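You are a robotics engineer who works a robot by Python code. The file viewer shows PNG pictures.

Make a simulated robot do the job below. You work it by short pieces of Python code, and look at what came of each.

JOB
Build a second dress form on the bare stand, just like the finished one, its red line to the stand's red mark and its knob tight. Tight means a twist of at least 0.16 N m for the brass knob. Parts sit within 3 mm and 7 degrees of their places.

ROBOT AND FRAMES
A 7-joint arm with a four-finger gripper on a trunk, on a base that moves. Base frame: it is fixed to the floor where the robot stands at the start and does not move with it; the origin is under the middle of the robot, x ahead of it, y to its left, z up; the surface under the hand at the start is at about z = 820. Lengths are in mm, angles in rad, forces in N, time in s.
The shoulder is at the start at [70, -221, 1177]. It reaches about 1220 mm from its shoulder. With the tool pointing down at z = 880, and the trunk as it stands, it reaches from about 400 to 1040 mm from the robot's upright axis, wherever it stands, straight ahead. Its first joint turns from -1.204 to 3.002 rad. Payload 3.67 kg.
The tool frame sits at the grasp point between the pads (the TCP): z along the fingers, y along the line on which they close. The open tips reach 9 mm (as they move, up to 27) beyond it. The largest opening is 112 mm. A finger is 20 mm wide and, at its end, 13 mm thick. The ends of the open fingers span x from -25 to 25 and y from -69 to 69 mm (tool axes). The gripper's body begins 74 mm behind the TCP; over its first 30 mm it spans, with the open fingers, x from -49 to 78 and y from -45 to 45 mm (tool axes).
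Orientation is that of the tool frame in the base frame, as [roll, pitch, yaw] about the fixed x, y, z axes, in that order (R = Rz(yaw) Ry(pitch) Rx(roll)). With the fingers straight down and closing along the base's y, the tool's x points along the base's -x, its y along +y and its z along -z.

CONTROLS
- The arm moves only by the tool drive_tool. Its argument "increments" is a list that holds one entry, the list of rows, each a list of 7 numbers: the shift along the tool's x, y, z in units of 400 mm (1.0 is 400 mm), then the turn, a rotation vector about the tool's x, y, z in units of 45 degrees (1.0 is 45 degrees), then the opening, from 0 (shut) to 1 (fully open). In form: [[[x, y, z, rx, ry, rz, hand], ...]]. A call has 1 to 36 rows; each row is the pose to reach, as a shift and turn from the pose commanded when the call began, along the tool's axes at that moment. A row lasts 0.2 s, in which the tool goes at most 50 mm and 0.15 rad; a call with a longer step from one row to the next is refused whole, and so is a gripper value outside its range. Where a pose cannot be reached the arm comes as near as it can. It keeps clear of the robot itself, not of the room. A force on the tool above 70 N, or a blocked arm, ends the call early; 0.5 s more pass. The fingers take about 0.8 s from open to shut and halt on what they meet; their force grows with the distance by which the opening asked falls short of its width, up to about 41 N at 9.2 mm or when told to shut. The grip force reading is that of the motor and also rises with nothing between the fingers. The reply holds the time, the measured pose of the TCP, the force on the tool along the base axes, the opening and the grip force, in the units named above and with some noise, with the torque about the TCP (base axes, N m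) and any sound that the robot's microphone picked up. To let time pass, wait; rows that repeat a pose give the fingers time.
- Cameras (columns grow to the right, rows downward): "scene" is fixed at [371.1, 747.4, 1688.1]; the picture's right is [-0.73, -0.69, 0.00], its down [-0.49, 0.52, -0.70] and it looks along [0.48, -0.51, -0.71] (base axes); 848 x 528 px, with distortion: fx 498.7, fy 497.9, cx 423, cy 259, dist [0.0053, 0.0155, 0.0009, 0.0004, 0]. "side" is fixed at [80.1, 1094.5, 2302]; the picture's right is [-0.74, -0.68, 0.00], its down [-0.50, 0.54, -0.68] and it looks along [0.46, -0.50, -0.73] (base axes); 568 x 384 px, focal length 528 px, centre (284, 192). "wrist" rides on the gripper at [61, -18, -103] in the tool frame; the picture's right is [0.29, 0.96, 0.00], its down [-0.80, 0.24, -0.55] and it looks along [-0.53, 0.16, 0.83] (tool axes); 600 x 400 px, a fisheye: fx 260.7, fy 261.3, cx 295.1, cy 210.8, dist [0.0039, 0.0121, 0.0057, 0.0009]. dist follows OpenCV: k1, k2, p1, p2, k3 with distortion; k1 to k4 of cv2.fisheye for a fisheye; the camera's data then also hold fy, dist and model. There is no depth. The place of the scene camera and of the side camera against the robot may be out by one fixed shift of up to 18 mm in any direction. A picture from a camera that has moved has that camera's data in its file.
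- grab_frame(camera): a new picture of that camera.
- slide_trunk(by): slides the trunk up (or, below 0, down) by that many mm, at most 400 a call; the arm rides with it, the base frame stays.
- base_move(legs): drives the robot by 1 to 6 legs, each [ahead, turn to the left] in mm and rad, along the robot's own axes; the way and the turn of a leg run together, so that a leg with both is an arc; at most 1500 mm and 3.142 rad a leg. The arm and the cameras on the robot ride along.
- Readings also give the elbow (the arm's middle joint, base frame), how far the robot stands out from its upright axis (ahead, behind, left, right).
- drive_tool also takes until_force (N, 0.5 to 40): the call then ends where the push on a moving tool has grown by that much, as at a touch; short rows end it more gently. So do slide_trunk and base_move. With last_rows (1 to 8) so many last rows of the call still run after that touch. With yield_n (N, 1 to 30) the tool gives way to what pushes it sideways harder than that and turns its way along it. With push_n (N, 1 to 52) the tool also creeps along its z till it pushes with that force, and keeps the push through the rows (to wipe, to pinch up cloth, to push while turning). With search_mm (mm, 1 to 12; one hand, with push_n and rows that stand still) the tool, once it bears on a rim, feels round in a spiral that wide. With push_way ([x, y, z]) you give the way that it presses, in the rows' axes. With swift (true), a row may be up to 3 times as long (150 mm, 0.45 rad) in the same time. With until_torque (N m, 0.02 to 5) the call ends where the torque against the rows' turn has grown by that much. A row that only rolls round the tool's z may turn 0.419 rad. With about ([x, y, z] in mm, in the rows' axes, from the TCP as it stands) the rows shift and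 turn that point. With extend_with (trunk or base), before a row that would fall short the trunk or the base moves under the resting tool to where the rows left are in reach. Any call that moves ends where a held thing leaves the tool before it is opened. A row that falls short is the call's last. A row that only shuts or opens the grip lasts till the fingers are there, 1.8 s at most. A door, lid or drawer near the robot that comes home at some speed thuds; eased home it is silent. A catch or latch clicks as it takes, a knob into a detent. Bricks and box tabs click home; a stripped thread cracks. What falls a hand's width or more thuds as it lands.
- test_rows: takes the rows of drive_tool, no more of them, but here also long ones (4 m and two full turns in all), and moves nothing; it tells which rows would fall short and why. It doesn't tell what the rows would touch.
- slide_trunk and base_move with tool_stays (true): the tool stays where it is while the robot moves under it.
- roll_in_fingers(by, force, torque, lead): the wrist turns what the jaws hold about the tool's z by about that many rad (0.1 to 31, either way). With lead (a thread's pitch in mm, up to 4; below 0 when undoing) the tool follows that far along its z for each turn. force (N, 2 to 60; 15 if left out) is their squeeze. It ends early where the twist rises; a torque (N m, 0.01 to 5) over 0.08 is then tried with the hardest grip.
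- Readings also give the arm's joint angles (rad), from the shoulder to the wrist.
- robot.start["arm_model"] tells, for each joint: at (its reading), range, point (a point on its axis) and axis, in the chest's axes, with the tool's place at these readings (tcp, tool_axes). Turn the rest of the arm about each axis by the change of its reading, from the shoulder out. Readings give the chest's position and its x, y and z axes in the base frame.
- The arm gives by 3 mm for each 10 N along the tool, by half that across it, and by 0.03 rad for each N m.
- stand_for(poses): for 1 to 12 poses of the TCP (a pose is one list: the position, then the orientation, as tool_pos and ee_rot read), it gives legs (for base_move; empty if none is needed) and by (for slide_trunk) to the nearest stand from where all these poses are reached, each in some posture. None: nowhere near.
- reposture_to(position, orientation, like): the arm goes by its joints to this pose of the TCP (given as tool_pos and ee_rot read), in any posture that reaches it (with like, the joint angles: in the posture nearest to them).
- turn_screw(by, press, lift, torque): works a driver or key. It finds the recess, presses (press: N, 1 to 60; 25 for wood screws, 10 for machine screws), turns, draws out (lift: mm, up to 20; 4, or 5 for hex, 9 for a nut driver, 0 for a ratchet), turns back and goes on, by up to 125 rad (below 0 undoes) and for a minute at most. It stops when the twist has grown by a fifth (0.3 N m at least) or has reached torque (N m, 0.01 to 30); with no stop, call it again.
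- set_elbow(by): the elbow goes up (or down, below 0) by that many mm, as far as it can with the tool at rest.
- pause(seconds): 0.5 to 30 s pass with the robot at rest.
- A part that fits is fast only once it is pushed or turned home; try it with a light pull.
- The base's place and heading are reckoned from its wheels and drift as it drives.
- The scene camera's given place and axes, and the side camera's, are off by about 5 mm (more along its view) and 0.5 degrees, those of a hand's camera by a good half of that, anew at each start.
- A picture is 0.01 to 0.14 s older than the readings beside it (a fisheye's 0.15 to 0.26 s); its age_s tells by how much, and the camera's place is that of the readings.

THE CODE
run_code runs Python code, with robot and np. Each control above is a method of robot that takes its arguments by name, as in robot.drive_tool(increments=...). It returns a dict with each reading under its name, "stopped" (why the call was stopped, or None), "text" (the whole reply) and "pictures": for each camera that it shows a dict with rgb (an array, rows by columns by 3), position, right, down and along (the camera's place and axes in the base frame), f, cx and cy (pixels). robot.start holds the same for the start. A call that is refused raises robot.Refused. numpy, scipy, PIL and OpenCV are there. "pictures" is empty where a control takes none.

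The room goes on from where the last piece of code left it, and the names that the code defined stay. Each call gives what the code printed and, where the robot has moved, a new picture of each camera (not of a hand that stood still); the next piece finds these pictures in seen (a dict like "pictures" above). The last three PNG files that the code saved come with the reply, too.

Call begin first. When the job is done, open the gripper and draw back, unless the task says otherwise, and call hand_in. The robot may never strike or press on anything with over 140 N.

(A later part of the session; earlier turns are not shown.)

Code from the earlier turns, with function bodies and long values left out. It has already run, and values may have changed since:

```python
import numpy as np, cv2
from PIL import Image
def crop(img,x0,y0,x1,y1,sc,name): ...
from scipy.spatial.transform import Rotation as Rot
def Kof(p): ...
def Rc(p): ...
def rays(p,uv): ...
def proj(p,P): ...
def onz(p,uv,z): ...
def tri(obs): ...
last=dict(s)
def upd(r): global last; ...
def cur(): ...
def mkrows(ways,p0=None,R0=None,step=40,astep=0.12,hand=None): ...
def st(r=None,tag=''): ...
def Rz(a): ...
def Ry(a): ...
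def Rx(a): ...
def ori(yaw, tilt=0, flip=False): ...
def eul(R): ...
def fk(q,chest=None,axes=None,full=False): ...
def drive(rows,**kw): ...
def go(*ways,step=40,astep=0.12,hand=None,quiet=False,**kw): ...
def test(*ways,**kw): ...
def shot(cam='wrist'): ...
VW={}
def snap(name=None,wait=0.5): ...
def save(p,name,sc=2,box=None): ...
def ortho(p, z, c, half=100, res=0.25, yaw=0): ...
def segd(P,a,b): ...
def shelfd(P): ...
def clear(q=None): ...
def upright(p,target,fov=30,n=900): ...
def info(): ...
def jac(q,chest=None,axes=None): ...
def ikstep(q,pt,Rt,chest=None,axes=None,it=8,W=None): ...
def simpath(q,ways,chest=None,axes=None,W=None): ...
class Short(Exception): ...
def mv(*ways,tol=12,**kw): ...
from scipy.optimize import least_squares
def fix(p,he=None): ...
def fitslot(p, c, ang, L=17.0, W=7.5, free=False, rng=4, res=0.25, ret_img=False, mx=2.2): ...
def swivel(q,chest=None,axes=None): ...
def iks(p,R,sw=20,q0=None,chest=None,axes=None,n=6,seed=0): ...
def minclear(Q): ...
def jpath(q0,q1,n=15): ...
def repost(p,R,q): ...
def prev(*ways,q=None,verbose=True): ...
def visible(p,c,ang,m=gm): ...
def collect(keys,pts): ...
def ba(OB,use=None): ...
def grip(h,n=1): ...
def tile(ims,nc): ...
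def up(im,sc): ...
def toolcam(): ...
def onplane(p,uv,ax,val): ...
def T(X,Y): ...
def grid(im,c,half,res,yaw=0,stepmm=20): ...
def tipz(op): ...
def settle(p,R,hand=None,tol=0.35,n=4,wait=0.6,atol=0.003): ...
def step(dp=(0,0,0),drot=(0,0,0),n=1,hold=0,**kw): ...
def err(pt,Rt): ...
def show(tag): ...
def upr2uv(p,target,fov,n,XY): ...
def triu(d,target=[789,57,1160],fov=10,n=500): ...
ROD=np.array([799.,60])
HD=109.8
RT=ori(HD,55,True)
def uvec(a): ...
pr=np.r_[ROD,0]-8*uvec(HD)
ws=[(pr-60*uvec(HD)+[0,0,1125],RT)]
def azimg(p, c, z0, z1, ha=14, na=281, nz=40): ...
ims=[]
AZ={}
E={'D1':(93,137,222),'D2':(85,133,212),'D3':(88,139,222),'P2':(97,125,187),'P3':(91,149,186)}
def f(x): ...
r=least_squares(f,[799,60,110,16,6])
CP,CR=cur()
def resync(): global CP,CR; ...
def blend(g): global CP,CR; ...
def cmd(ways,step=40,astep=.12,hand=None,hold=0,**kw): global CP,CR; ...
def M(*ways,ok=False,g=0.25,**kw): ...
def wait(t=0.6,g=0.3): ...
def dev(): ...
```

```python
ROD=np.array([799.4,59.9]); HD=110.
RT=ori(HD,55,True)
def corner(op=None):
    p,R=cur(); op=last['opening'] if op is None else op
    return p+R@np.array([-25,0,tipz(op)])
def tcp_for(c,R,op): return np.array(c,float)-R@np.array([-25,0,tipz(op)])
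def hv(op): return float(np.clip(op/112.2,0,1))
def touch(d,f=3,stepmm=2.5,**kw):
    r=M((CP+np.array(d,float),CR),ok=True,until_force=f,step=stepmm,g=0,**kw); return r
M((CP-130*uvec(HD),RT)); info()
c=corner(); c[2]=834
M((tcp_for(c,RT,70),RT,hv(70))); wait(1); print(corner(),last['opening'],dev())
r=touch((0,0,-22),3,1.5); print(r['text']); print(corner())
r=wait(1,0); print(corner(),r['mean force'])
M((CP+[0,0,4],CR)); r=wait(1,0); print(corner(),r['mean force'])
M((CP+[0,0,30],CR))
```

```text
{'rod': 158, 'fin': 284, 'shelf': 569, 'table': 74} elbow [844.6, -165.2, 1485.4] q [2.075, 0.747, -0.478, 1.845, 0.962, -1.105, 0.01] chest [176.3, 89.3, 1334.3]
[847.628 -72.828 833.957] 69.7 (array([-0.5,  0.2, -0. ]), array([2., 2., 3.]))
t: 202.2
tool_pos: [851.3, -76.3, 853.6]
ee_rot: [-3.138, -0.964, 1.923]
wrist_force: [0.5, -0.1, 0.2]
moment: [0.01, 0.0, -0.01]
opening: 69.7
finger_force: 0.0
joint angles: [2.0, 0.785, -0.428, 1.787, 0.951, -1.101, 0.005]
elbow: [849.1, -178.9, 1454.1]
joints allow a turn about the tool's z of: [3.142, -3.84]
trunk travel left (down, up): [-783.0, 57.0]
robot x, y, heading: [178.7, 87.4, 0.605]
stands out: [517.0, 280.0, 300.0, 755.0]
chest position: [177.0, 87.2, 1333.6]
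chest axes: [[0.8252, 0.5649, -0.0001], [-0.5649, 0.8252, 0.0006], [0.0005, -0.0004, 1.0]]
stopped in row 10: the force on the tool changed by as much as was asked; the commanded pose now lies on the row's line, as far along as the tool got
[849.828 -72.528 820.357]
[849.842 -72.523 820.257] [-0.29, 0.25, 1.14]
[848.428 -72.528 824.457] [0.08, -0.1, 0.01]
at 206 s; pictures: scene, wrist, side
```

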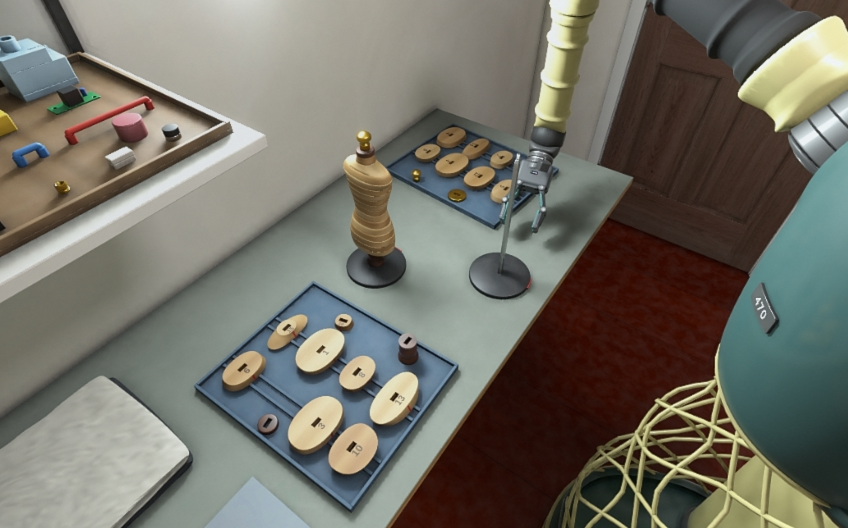

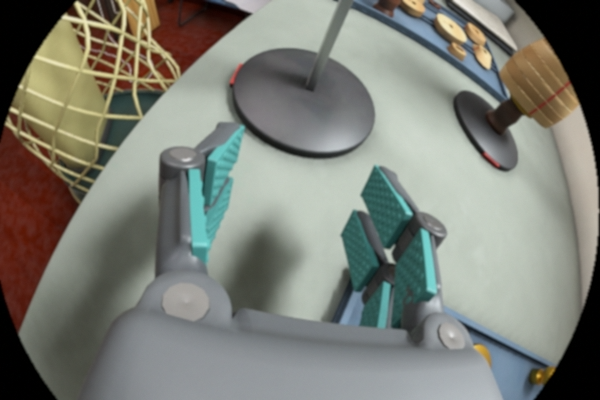

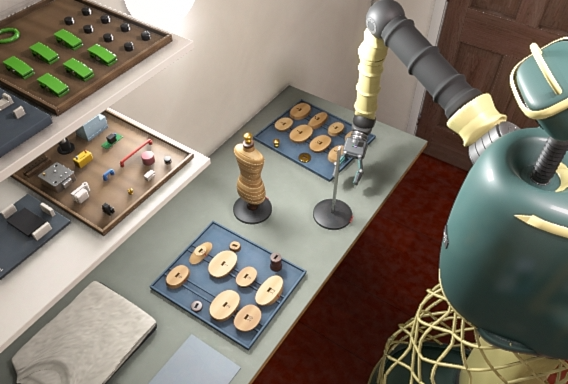

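```python
def cmd(ways,step=40,astep=.12,hand=None,hold=0,**kw):
    global CP,CR
    rows=mkrows(ways,CP,CR,step,astep,hand); rows+= [rows[-1]]*hold
    trunc=len(rows)>36; rows=rows[:36]
    C0,R0=CP.copy(),CR.copy()
    r=drive(rows,**kw); w=np.array(rows[-1])
    CP=C0+R0@w[:3]*400; CR=R0@Rot.from_rotvec(w[3:6]*np.pi/4).as_matrix()
    p,R=cur(); e=np.linalg.norm(p-CP); a=np.linalg.norm(Rot.from_matrix(R@CR.T).as_rotvec())
    r['short']=False
    if r['stopped'] and len(ways)==1 and np.linalg.norm(w[3:6])<.03 and np.linalg.norm(CP-C0)>.5 and "row's line" in r['text']:
        d=(CP-C0)/np.linalg.norm(CP-C0); CP=C0+d*((p-C0)@d)
    elif r['stopped'] or e>12 or a>.04: resync(); r['short']=not r['stopped']
    r['trunc']=trunc
    return r
def safe(*ways,lim=45,ignore=(),**kw):
    Q=prev(*ways); c=minclear(Q[::2])
    bad=[k for k,v in c.items() if v<(lim if k!='table' else 15) and k not in ignore]
    if bad: raise Short('clearance %s'%c)
    r=M(*ways,**kw); info(); return r
RL=ori(99.5,55,True)
ws=[([835,-60,1225],RT),([790,200,1225],RL),([792,350,1200],RL)]
prev(*ws); Q=prev(*ws,([792,360,900],RL))
safe(*ws)
```

```text
prev: end [ 2.577 -0.061 -0.203  2.212  1.634 -1.047  0.48 ] sw -9 margin [0.29 0.34 1.68 0.19 1.23 0.59 2.52] min|q6| 1.05 {'rod': 52, 'fin': 175, 'shelf': 204, 'table': 98}
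 prev: end [ 1.976  0.012 -0.125  1.999  1.931 -1.069  0.023] sw -7 margin [0.29 0.34 1.68 0.19 0.93 0.59 2.52] min|q6| 1.04 {'rod': 48, 'fin': 119, 'shelf': 189, 'table': 88}
 prev: end [ 2.577 -0.061 -0.203  2.212  1.634 -1.047  0.48 ] sw -9 margin [0.29 0.34 1.68 0.19 1.23 0.59 2.52] min|q6| 1.05 {'rod': 52, 'fin': 175, 'shelf': 204, 'table': 98}
   {'rod': 121, 'fin': 175, 'shelf': 184, 'table': 385} elbow [602.7, 141.4, 1753.5] q [2.571, -0.065, -0.202, 2.211, 1.644, -1.045, 0.471] chest [176.9, 87.6, 1333.7]
at 211 s; pictures: scene, wrist, side
```

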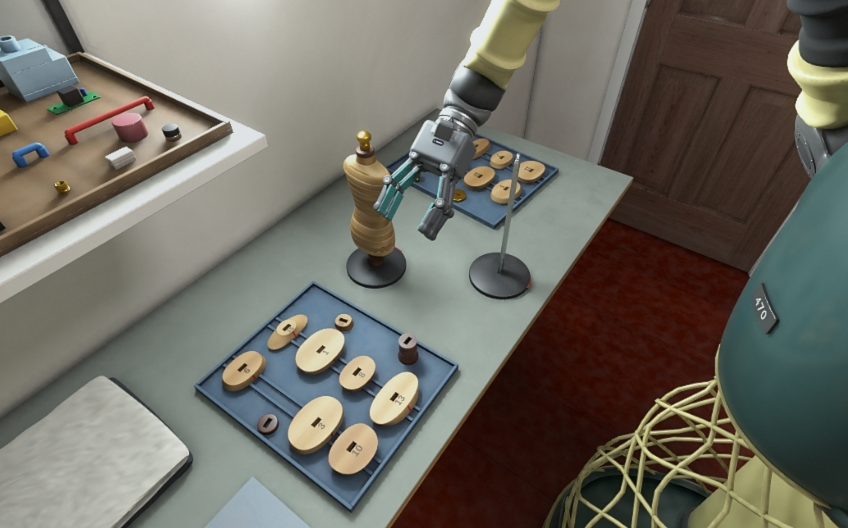

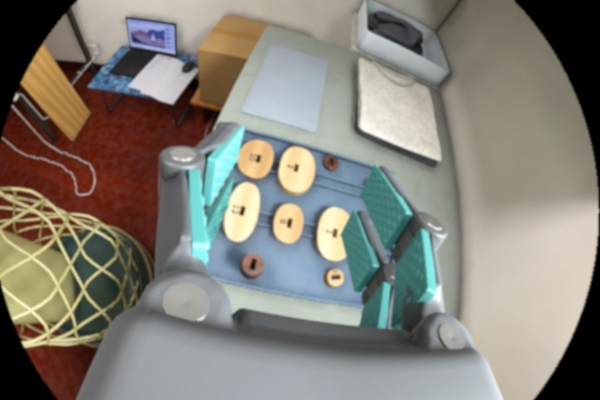

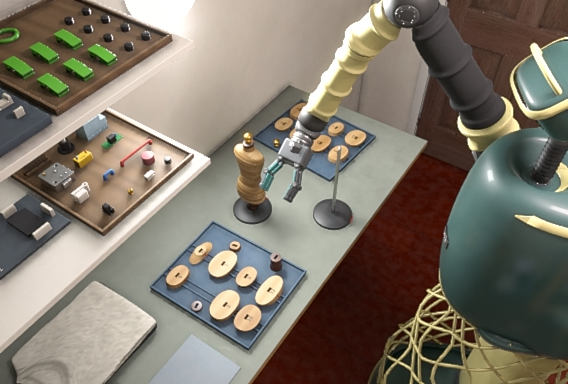

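```python
safe(([790,385,1000],RL),([790,385,950],RL),lim=40); wait(1); snap('S1',0)
safe(([795,352,930],RL),lim=35); wait(1); snap('S2',0)
def locate(keys,c,ang,**kw):
    c=np.array(c,float)
    for it in range(2):
        fs=[fitslot(fix(VW[k]),c,ang,18,8,**kw) for k in keys]
        X,e=tri([(fix(VW[k]),proj(fix(VW[k]),f['c'])[0]) for k,f in zip(keys,fs)])
        c=X
    return X,e,fs
X,e,fs=locate(['S1','S2','L2','L3'],[791,371,886],99.5,rng=5); print(X,e)
for f in fs: print(f)
Image.fromarray(np.hstack([grid(ortho(fix(VW[k]),X[2],X,50,.2,9.5),0,50,.2,stepmm=10) for k in ['S1','S2']])).save('a.png')
Image.fromarray(upright(fix(VW['S2']),X-[0,0,30],25,600)).save('b.png')
```

```text
prev: end [ 2.073 -0.03  -0.113  2.035  1.928 -1.05   0.095] sw -7 margin [0.44 0.34 2.38 0.31 0.93 0.96 2.58] min|q6| 1.03 {'rod': 68, 'fin': 120, 'shelf': 185, 'table': 138}
   {'rod': 79, 'fin': 122, 'shelf': 231, 'table': 135} elbow [742.3, 227.8, 1547.7] q [2.066, -0.038, -0.115, 2.035, 1.939, -1.056, 0.089] chest [176.8, 88.8, 1334.5]
 prev: end [ 2.03   0.002 -0.155  2.037  1.907 -1.09   0.052] sw -8 margin [0.92 0.38 2.41 0.48 0.94 0.92 2.93] min|q6| 1.07 {'rod': 62, 'fin': 119, 'shelf': 238, 'table': 127}
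   {'rod': 45, 'fin': 117, 'shelf': 240, 'table': 119} elbow [759.3, 212.8, 1536.6] q [2.035, 0.002, -0.157, 2.039, 1.906, -1.089, 0.054] chest [175.9, 88.4, 1333.3]
[790.064 369.465 882.082] [0.5215464012542883, 1.4223574247534638, 0.880559161367974, 2.7175673120712944]
{'c': array([790.132, 369.095, 882.11 ]), 'ang': np.float64(98.5736895519972), 'L': 18, 'W': 8, 'rms': np.float64(9.361338752572964), 'con': np.float64(60.09429348655451), 'blur': array([1.301, 1.026])}
{'c': array([790.59 , 368.592, 882.11 ]), 'ang': np.float64(98.6184094594852), 'L': 18, 'W': 8, 'rms': np.float64(5.730614436092887), 'con': np.float64(62.23164124411062), 'blur': array([1.091, 1.133])}
{'c': array([790.515, 368.866, 882.11 ]), 'ang': np.float64(99.24539505102308), 'L': 18, 'W': 8, 'rms': np.float64(5.630193690012465), 'con': np.float64(125.49259947829127), 'blur': array([1.312, 1.216])}
{'c': array([789.055, 370.95 , 882.11 ]), 'ang': np.float64(99.08503712722367), 'L': 18, 'W': 8, 'rms': np.float64(6.04284274985657), 'con': np.float64(139.17714842881654), 'blur': array([1.062, 1.174])}
at 217 s; pictures: scene, wrist, side, a.png, b.png
```

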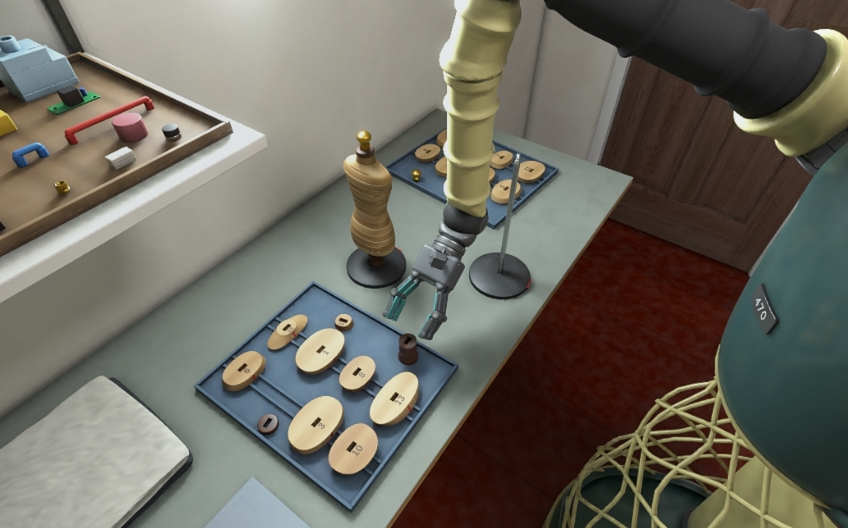

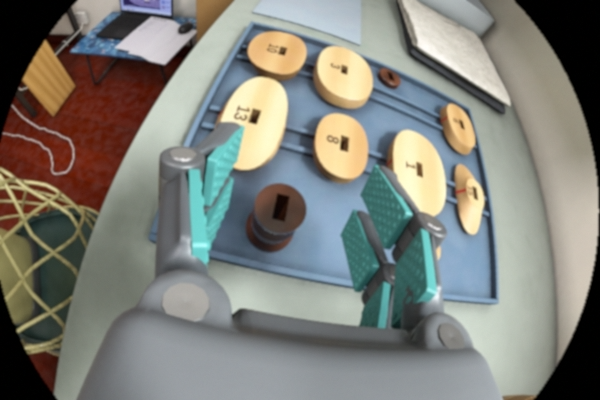

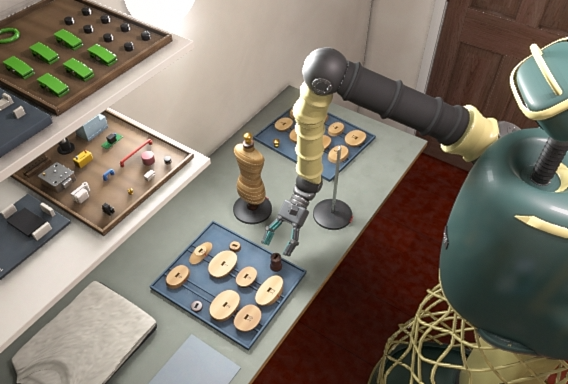

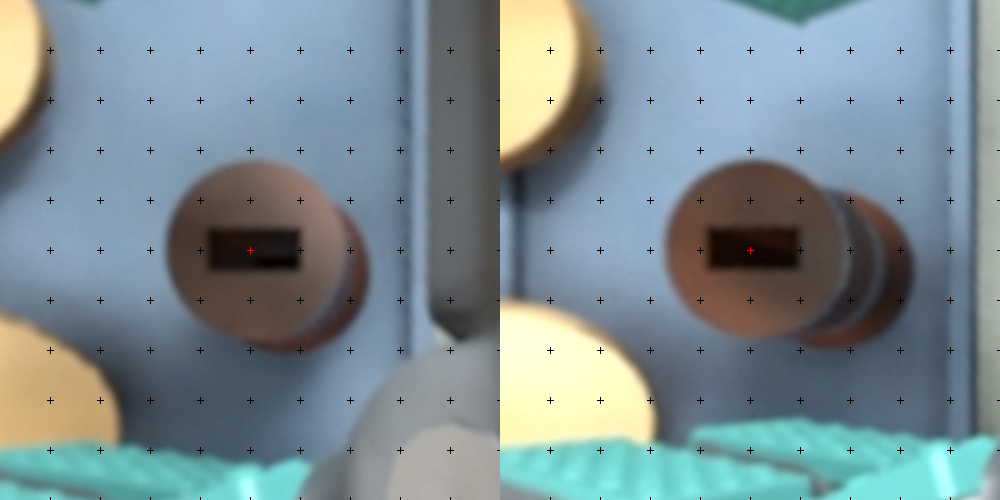

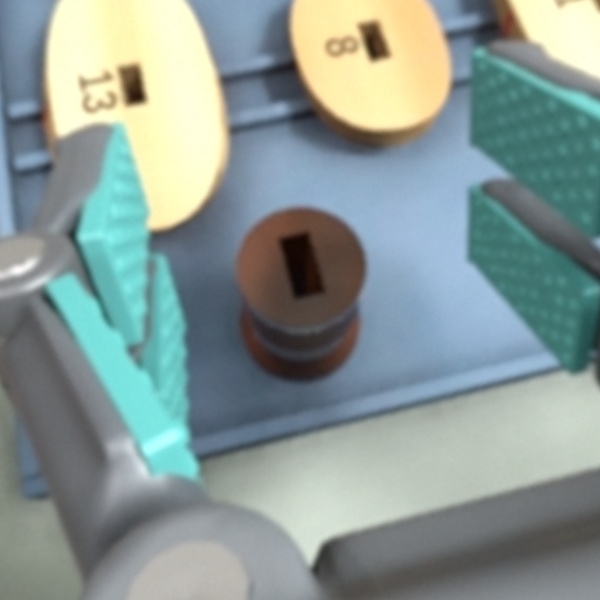

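```python
def G(op,n=1):
    return cmd([(CP,CR,hv(op))],hold=n-1)
def meanF(t=0.8):
    r=wait(t,0); return np.array(r['mean force'])
def slot_in_hand(cl,ang_l=0,rng=4,n=2,name=None):
    # cl: slot centre in the level hand frame (x forward, y left, z up, origin TCP); returns refined centre, heading
    out=[]
    for i in range(n):
        p=dict(shot('wrist')); p['tp']=np.zeros(3); p['tR']=ori(0,TILT[0],True); p=fix(p)
        f=fitslot(p,cl,ang_l,18,8,rng=rng); out.append(np.r_[f['c'],f['ang'],f['rms'],f['con']])
    o=np.mean(out,0); slot_in_hand.p=p
    if name: Image.fromarray(grid(ortho(p,o[2],o[:2],(40,45),.125,o[3]),0,(40,45),.125,stepmm=10)).save(name)
    return o
TILT=[55]
sp=np.array([790.4,368.8,882.]); h=98.8; R=ori(h,55,True)
c=sp-1*uvec(h); c[2]=841
P=tcp_for(c,R,36)
M((P+[0,0,48],R,hv(54))); wait(.6)
M((P,R),until_force=4,step=10); wait(.6); print(dev(),clear())
cl=Rz(h).T@(sp-cur()[0]); print('expected',cl); print(slot_in_hand(cl,name='a.png'))
G(22,2); print(meanF()); st()
print(slot_in_hand(cl))
M((CP+[0,0,30],CR),step=15); print(meanF()); st()
o=slot_in_hand(cl,name='b.png'); print(o)
```

```text
(array([-0.1, -0.8,  1.1]), array([ 1., -0., -1.])) {'rod': 51, 'fin': 122, 'shelf': 223, 'table': 66}
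expected [ 9.754 -0.397  3.1  ]
[10.302 -1.353  3.1    0.081  9.282 99.189]
[-0.52  0.27  1.23]
 t 223.8 pos [791.2, 359.6, 878.8] rot [-3.14, -0.962, 1.721] F [0.1, 0.2, 1.3] M [0.05, 0.07, -0.01] op 39.3 ff 40.8 stop None []
[ 9.91  -0.84   3.1    0.06  12.462 84.603]
[ 0.17 -0.18 -0.51]
 t 225.5 pos [791.2, 358.8, 907.2] rot [3.138, -0.959, 1.722] F [-1.1, 0.4, -0.1] M [0.02, 0.03, 0.0] op 39.3 ff 40.2 stop None []
[ 9.862 -0.897  3.1    0.399 13.055 79.389]
at 225 s; pictures: scene, wrist, side, a.png, b.png
```

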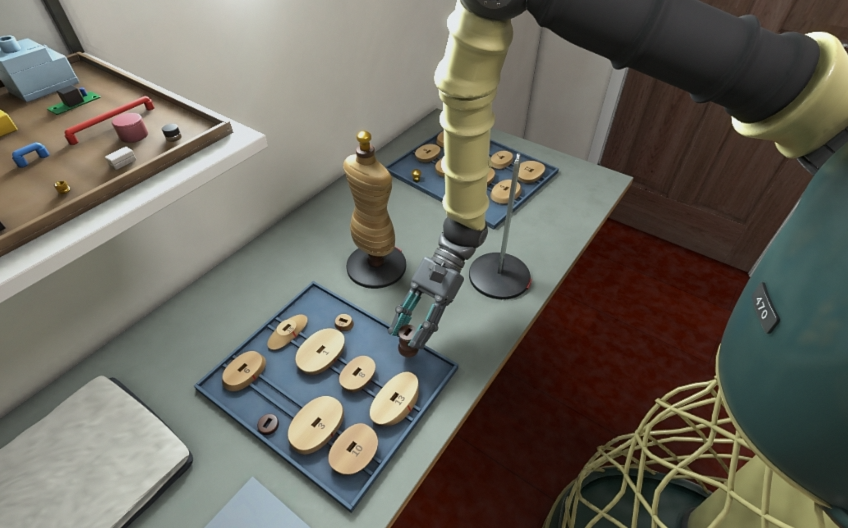

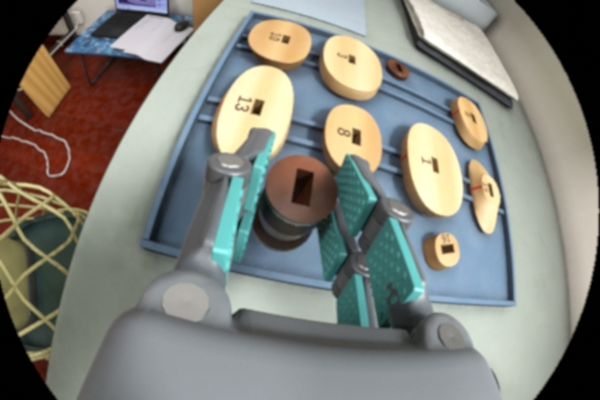

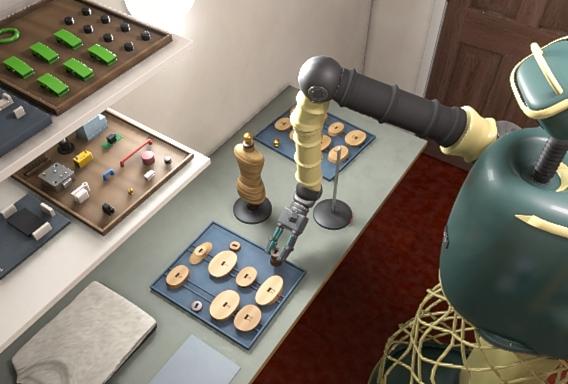

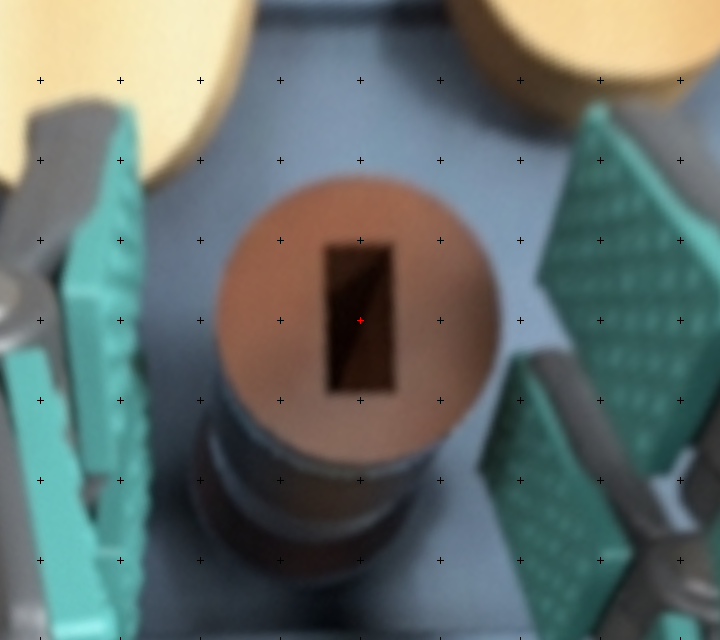

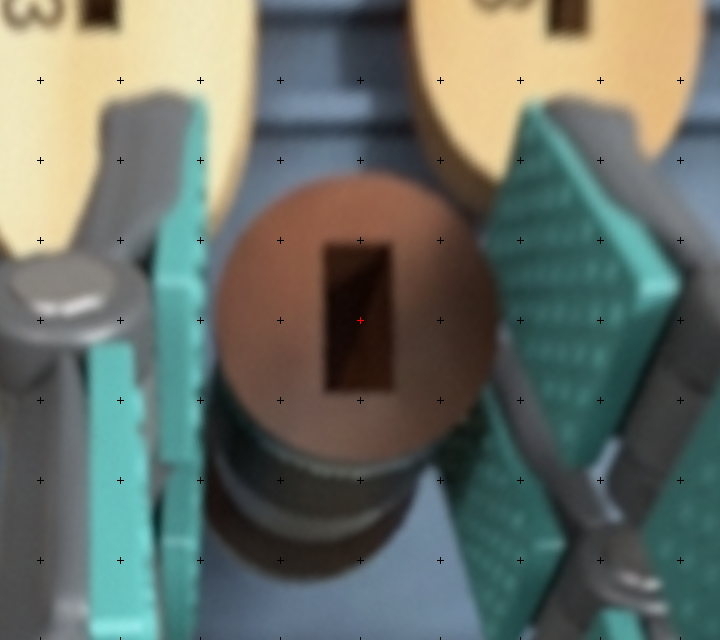

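```python
STUD=1161.5
def over(o,zb_rel,zbot,off=(0,0)):
    # tool pose that puts the held slot over the rod with the part's underside at zbot
    h=HD-o[3]; P=np.r_[ROD+np.array(off),0]-Rz(h)@np.array([o[0],o[1],0]); P[2]=zbot-zb_rel
    return P,ori(h,TILT[0],True)
ZB=-56.
P,R=over(o,ZB,STUD+10)
safe(([792,375,1000],CR),([792,370,1255],CR),([P[0],P[1],1255],R),lim=35)
M((P,R),step=15); wait(1); wait(.6); print(dev())
o2=slot_in_hand(o[:3],name='a.png'); print(o,o2)
p=fix(snap('H0',0)); im=up(p['rgb'][100:320,190:410],4)
for z in (STUD,STUD-10,1100,1000,836):
    u=(proj(p,np.r_[ROD,z])[0]-[190,100]+.5)*4; cv2.drawMarker(im,(int(u[0]),int(u[1])),(255,0,0),cv2.MARKER_CROSS,9,1)
Image.fromarray(im).save('b.png')
```

```text
prev: end [ 2.732  0.21  -0.726  2.223  0.954 -1.315  0.376] sw -7 margin [0.24 0.31 1.84 0.25 0.92 0.69 2.39] min|q6| 1.03 {'rod': 56, 'fin': 121, 'shelf': 167, 'table': 119}
   {'rod': 111, 'fin': 266, 'shelf': 457, 'table': 442} elbow [618.1, -36.7, 1787.7] q [2.738, 0.206, -0.724, 2.224, 0.949, -1.321, 0.389] chest [176.3, 87.2, 1334.3]
(array([0.4, 0.2, 0. ]), array([-0.,  2.,  0.]))
[ 9.862 -0.897  3.1    0.399 13.055 79.389] [ 9.735 -0.895  3.1   -0.131 12.702 70.462]
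at 232 s; pictures: scene, wrist, side, a.png, b.png
```

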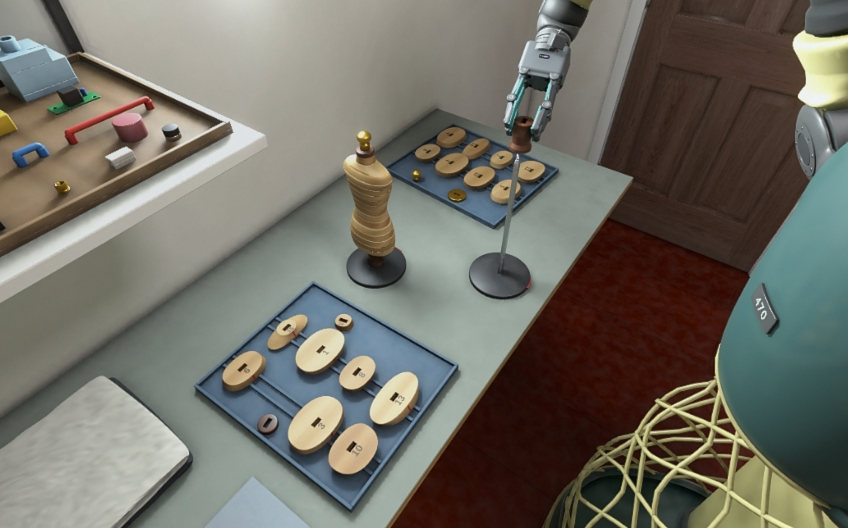

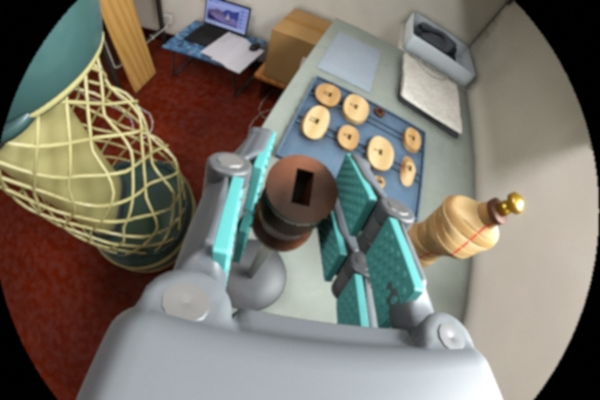

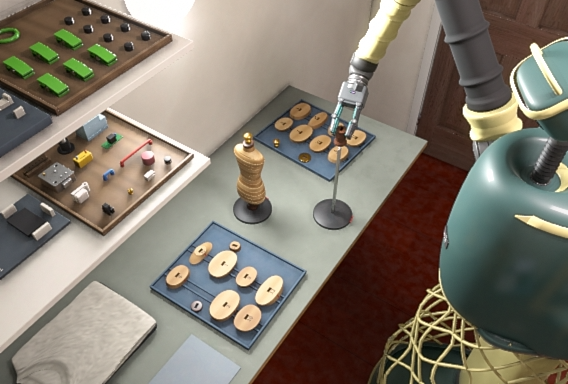

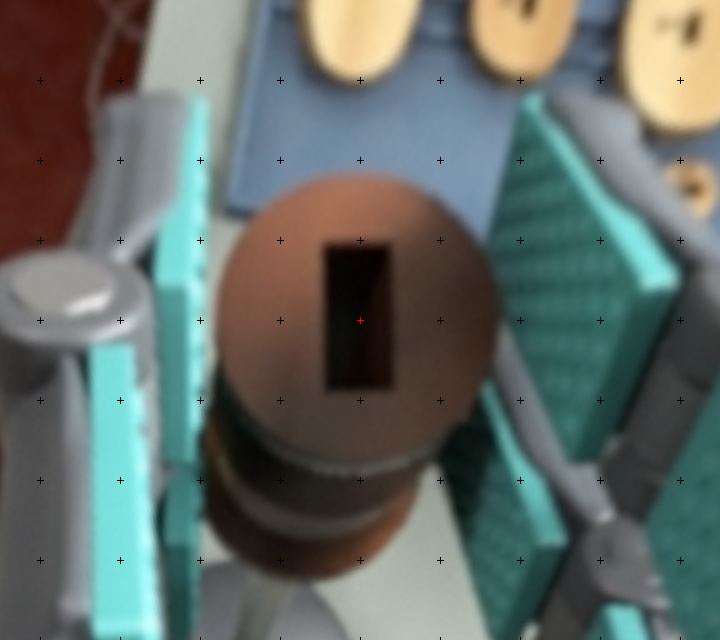

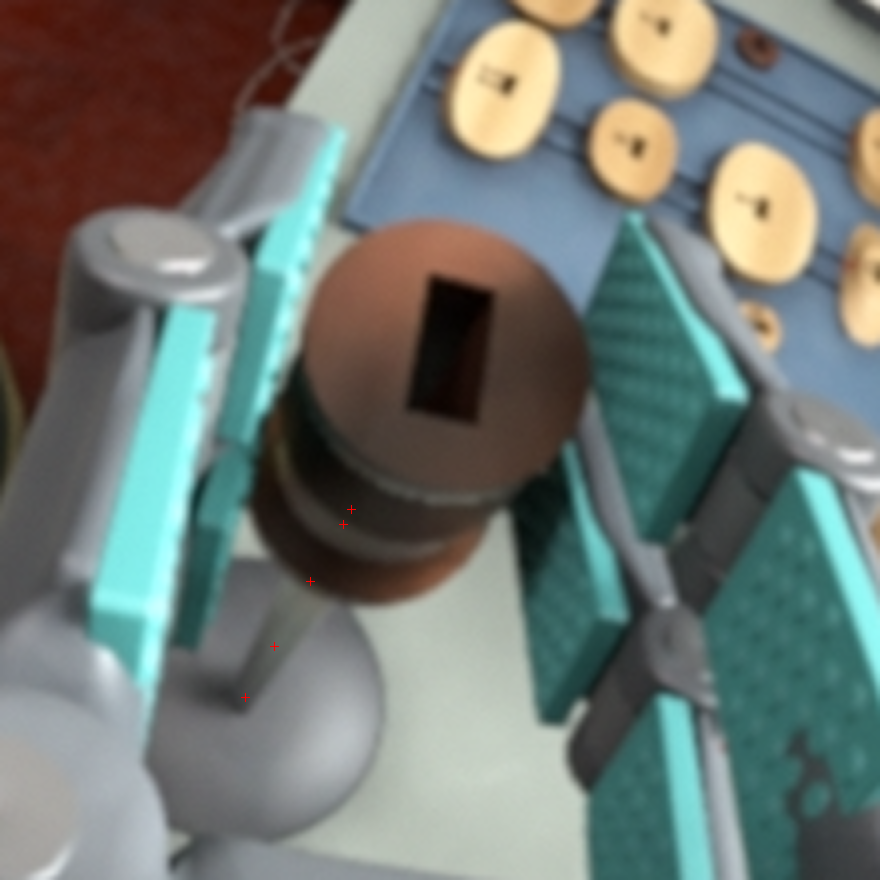

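```python
def zb(): return cur()[0][2]+ZB
def lower(ztarget,f=3,stepmm=2.,**kw):
    d=ztarget-(CP[2]+ZB)
    r=touch((0,0,d),f,stepmm,**kw)
    print('  lower: zbot %.1f'%zb(),'stop' if r['stopped'] else 'free','F',r['wrist_force'],'M',r['moment'],dev()[0])
    return r
r=lower(STUD-30); print(meanF(),dev())
print(slot_in_hand(o[:3],name='a.png'))
```

```text
lower: zbot 1130.8 free F [-1.2, 0.1, 0.7] M [0.01, 0.05, 0.01] [-0.1 -0.6 -0.7]
[-0.66 -0.06 -0.54] (array([-0.1, -0.7, -0.7]), array([1., 4., 2.]))
[ 9.717 -1.139  3.1    3.216 13.67  69.735]
at 237 s; pictures: scene, wrist, side, a.png
```

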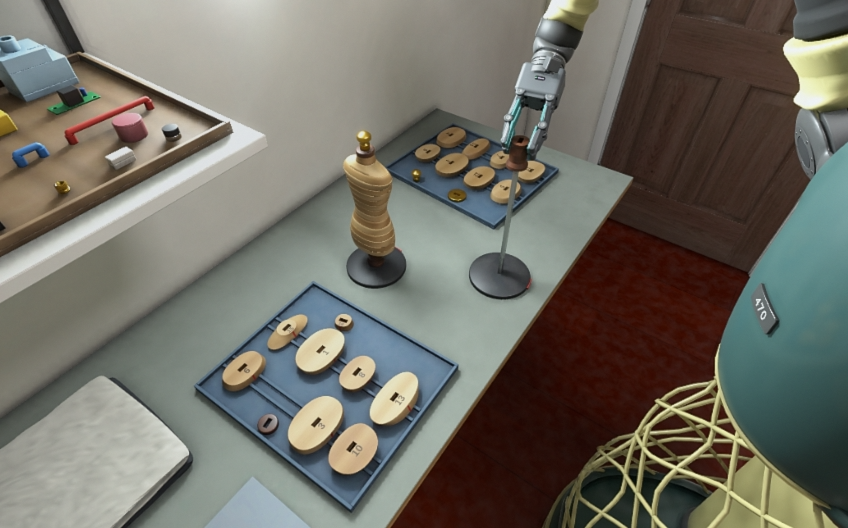

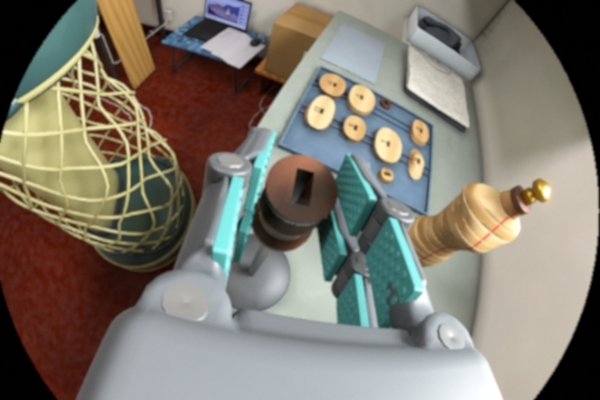

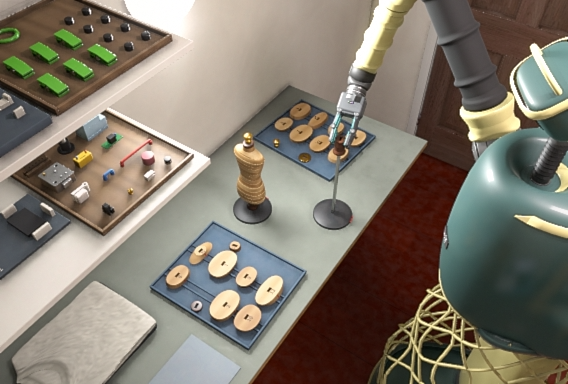

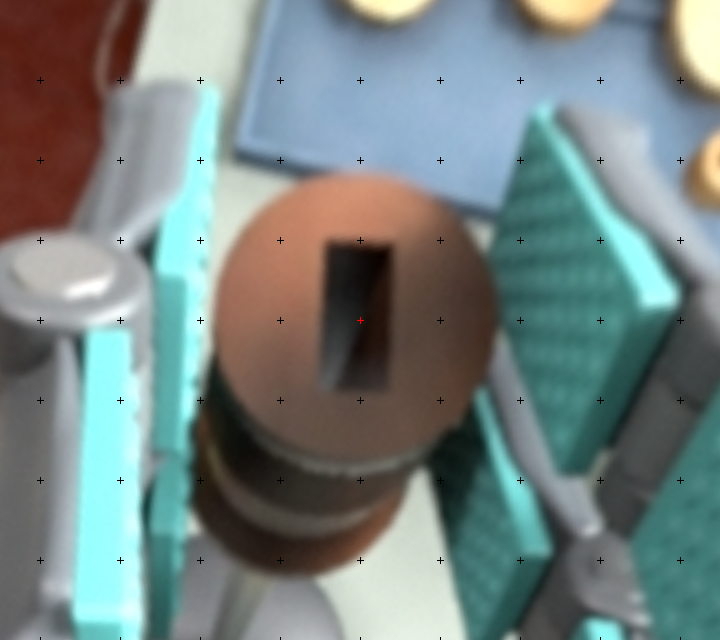

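```python
for zt in [1080,1020,960,900,850]:
    r=lower(zt,4,5); print('     mean',meanF(.6),dev())
    if r['stopped']: break
else:
    r=lower(825,3,1.5); print('     mean',meanF(.6),dev())
```

```text
lower: zbot 1090.7 stop F [-3.2, -0.3, -0.9] M [-0.02, 0.03, -0.01] [-0.2  0.9  0. ]
     mean [-1.86 -0.85 -1.1 ] (array([-0.2,  0.9,  0.2]), array([-0.,  5.,  3.]))
at 240 s; pictures: scene, wrist, side
```

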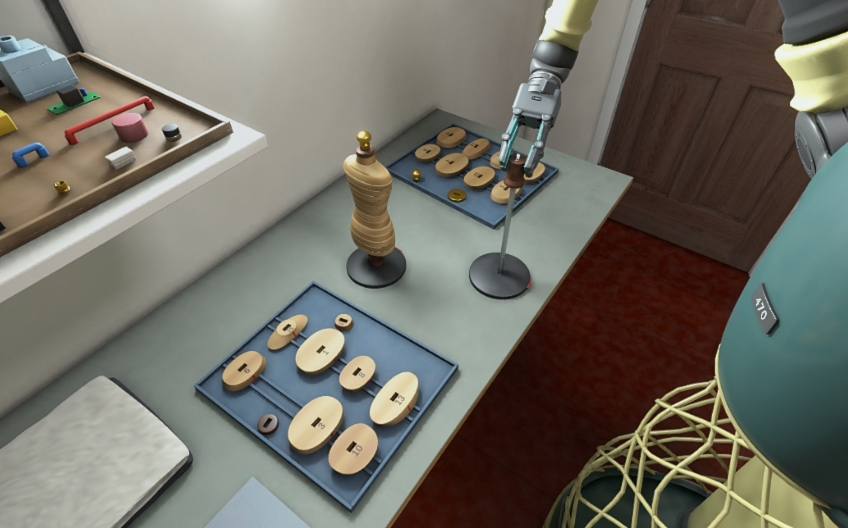

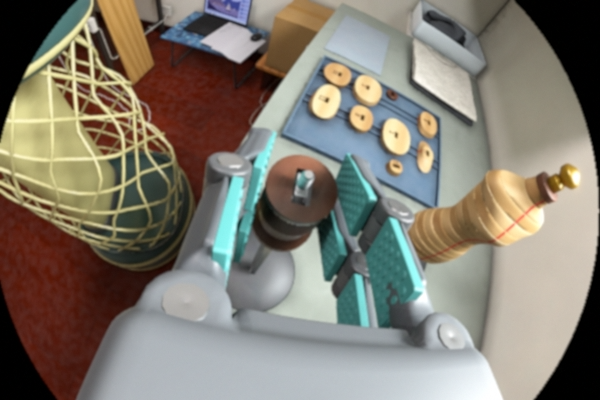

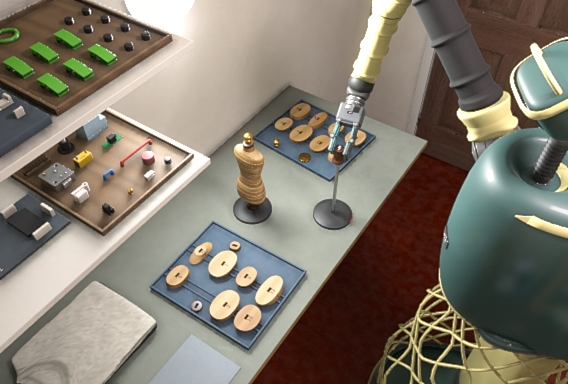

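```python
TRACE=[]
def slide(zend,f=5,seg=45,k=0.3,maxit=40,verbose=True):
    # follow the rod down till the part's underside is at zend
    nstop=0; tot=np.zeros(2)
    for it in range(maxit):
        rem=(CP[2]+ZB)-zend
        if rem<0.8: return True
        z0=CP[2]
        r=touch((0,0,-min(seg,rem)),f,5)
        F=meanF(.5)
        TRACE.append((zb(),CP.copy(),CR.copy(),F))
        if verbose: print('  z %.1f'%zb(),'STOP' if r['stopped'] else 'free','F',r['wrist_force'],'mean',F,'M',last['moment'],'dev',dev()[0],'tot',tot)
        if r['stopped'] and z0-CP[2]<3:
            nstop+=1
            if nstop>=3: return False
        else: nstop=0
        Fl=F[:2]
        if np.linalg.norm(Fl)>0.8:
            d=k*Fl; n=np.linalg.norm(d); d*=min(1,.9/n); tot+=d
            if np.linalg.norm(tot)>4: return False
            M((CP+np.r_[d,0],CR),g=0)
    return False
M((CP+[-.6,-.25,0],CR),g=0); print(meanF(.6))
ok=slide(850); print(ok)
```

```text
[-1.73 -0.94 -0.61]
  z 1046.3 free F [-2.4, -0.6, -0.2] mean [-0.58  0.02 -0.13] M [0.04, 0.02, -0.05] dev [1.  0.7 0.6] tot [0. 0.]
  z 1001.7 free F [-0.9, -0.2, -1.1] mean [-0.85 -0.5  -0.77] M [0.0, 0.01, 0.0] dev [ 1.2 -0.1  1. ] tot [0. 0.]
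  z 957.7 free F [0.4, 0.2, -0.4] mean [0.51 0.07 0.04] M [0.0, -0.02, 0.0] dev [-0.5 -0.2  2. ] tot [-0.255 -0.15 ]
  z 911.0 free F [-1.7, -1.8, -0.5] mean [-1.98 -1.37 -0.26] M [0.0, 0.0, 0.01] dev [-0.4  0.7  0.3] tot [-0.255 -0.15 ]
  z 866.5 free F [-0.5, 0.3, -0.3] mean [-0.8   0.17 -0.35] M [0.03, -0.01, 0.0] dev [0.7 0.  0.8] tot [-0.849 -0.561]
  z 849.9 free F [-1.0, 2.3, -1.1] mean [-0.96  1.81 -0.43] M [0.06, 0.02, 0.0] dev [ 2.1  0.6 -0.1] tot [-1.089 -0.51 ]
True
at 258 s; pictures: scene, wrist, side
```

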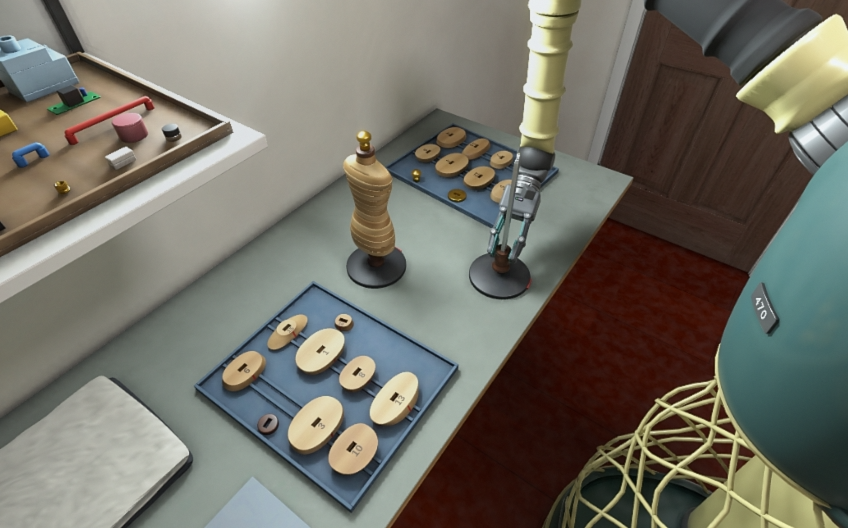

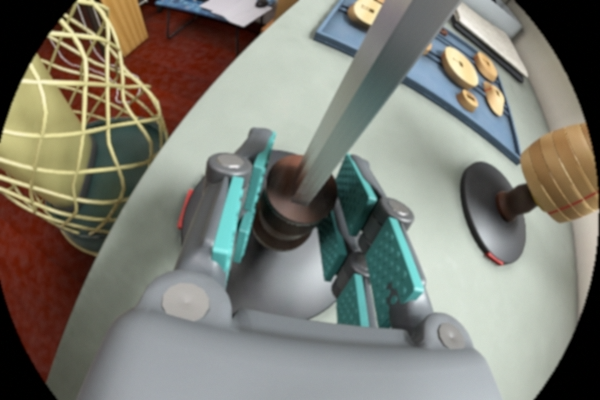

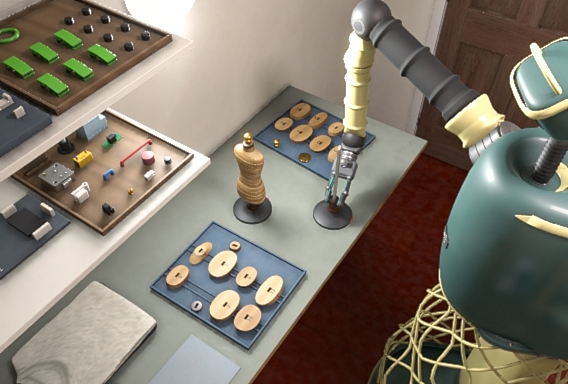

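```python
r=lower(825,5,1.5); F=meanF(.6); print(F,dev())
print('rod by hand', CP[:2]+(Rz(HD)@np.r_[o[:2],0])[:2], cur()[0][:2]+(Rz(HD)@np.r_[o[:2],0])[:2])
```

```text
lower: zbot 833.9 stop F [0.9, -0.8, 2.4] M [0.0, 0.0, 0.0] [ 1.4 -0.4  0. ]
[ 0.98 -0.64  2.14] (array([ 1.4, -0.4,  0. ]), array([-2., -3.,  2.]))
rod by hand [798.075  59.919] [799.47   59.474]
at 262 s; pictures: scene, wrist, side
```

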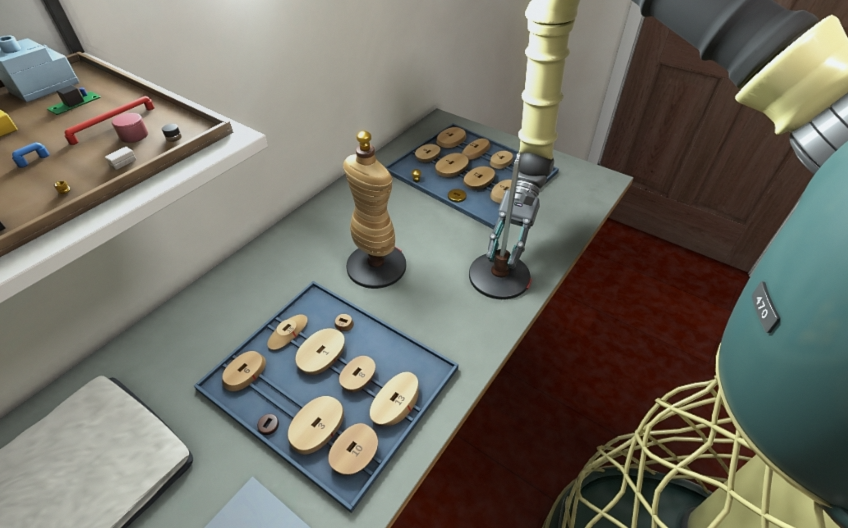

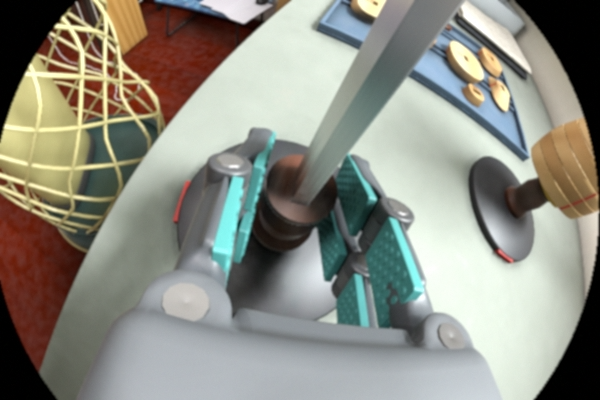

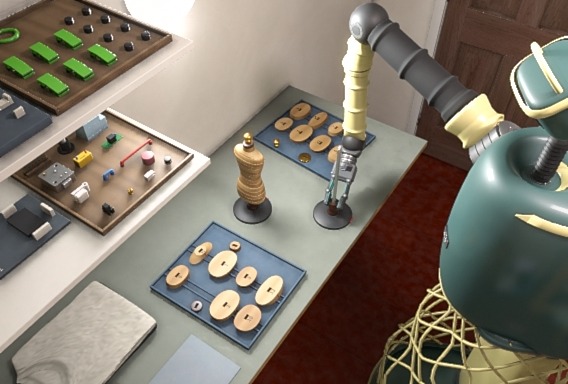

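```python
G(62); wait(.5); st()
M((CP-90*uvec(HD)+[0,0,25],CR)); 
X,e=tri([(fix(VW['P0']),(502,145)),(fix(VW['P1']),(525,175)),(fix(VW['F4']),(292,267)),(fix(VW['H0']),(515,202))]); print(X,e)
FIN=X[:2].copy()
Image.fromarray(np.hstack([grid(ortho(fix(VW[k]),829,(1064,-88),70,.25,3.5),0,70,.25,stepmm=10) for k in ['T7','C0','C2']])).save('a.png')
Image.fromarray(grid(ortho(fix(VW['D2']),830,FIN,90,.3,0),0,90,.3,stepmm=10)).save('b.png')
```

```text
t 263.3 pos [802.2, 49.8, 890.0] rot [-3.139, -0.958, 1.912] F [-0.2, 0.4, 0.3] M [0.0, 0.02, -0.01] op 61.7 ff 0.0 stop None []
[1034.049  241.327 1175.617] [0.923919578897854, 0.48219948764893744, 0.6096409153231115, 0.4112056197072104]
at 265 s; pictures: scene, wrist, side, a.png, b.png
```

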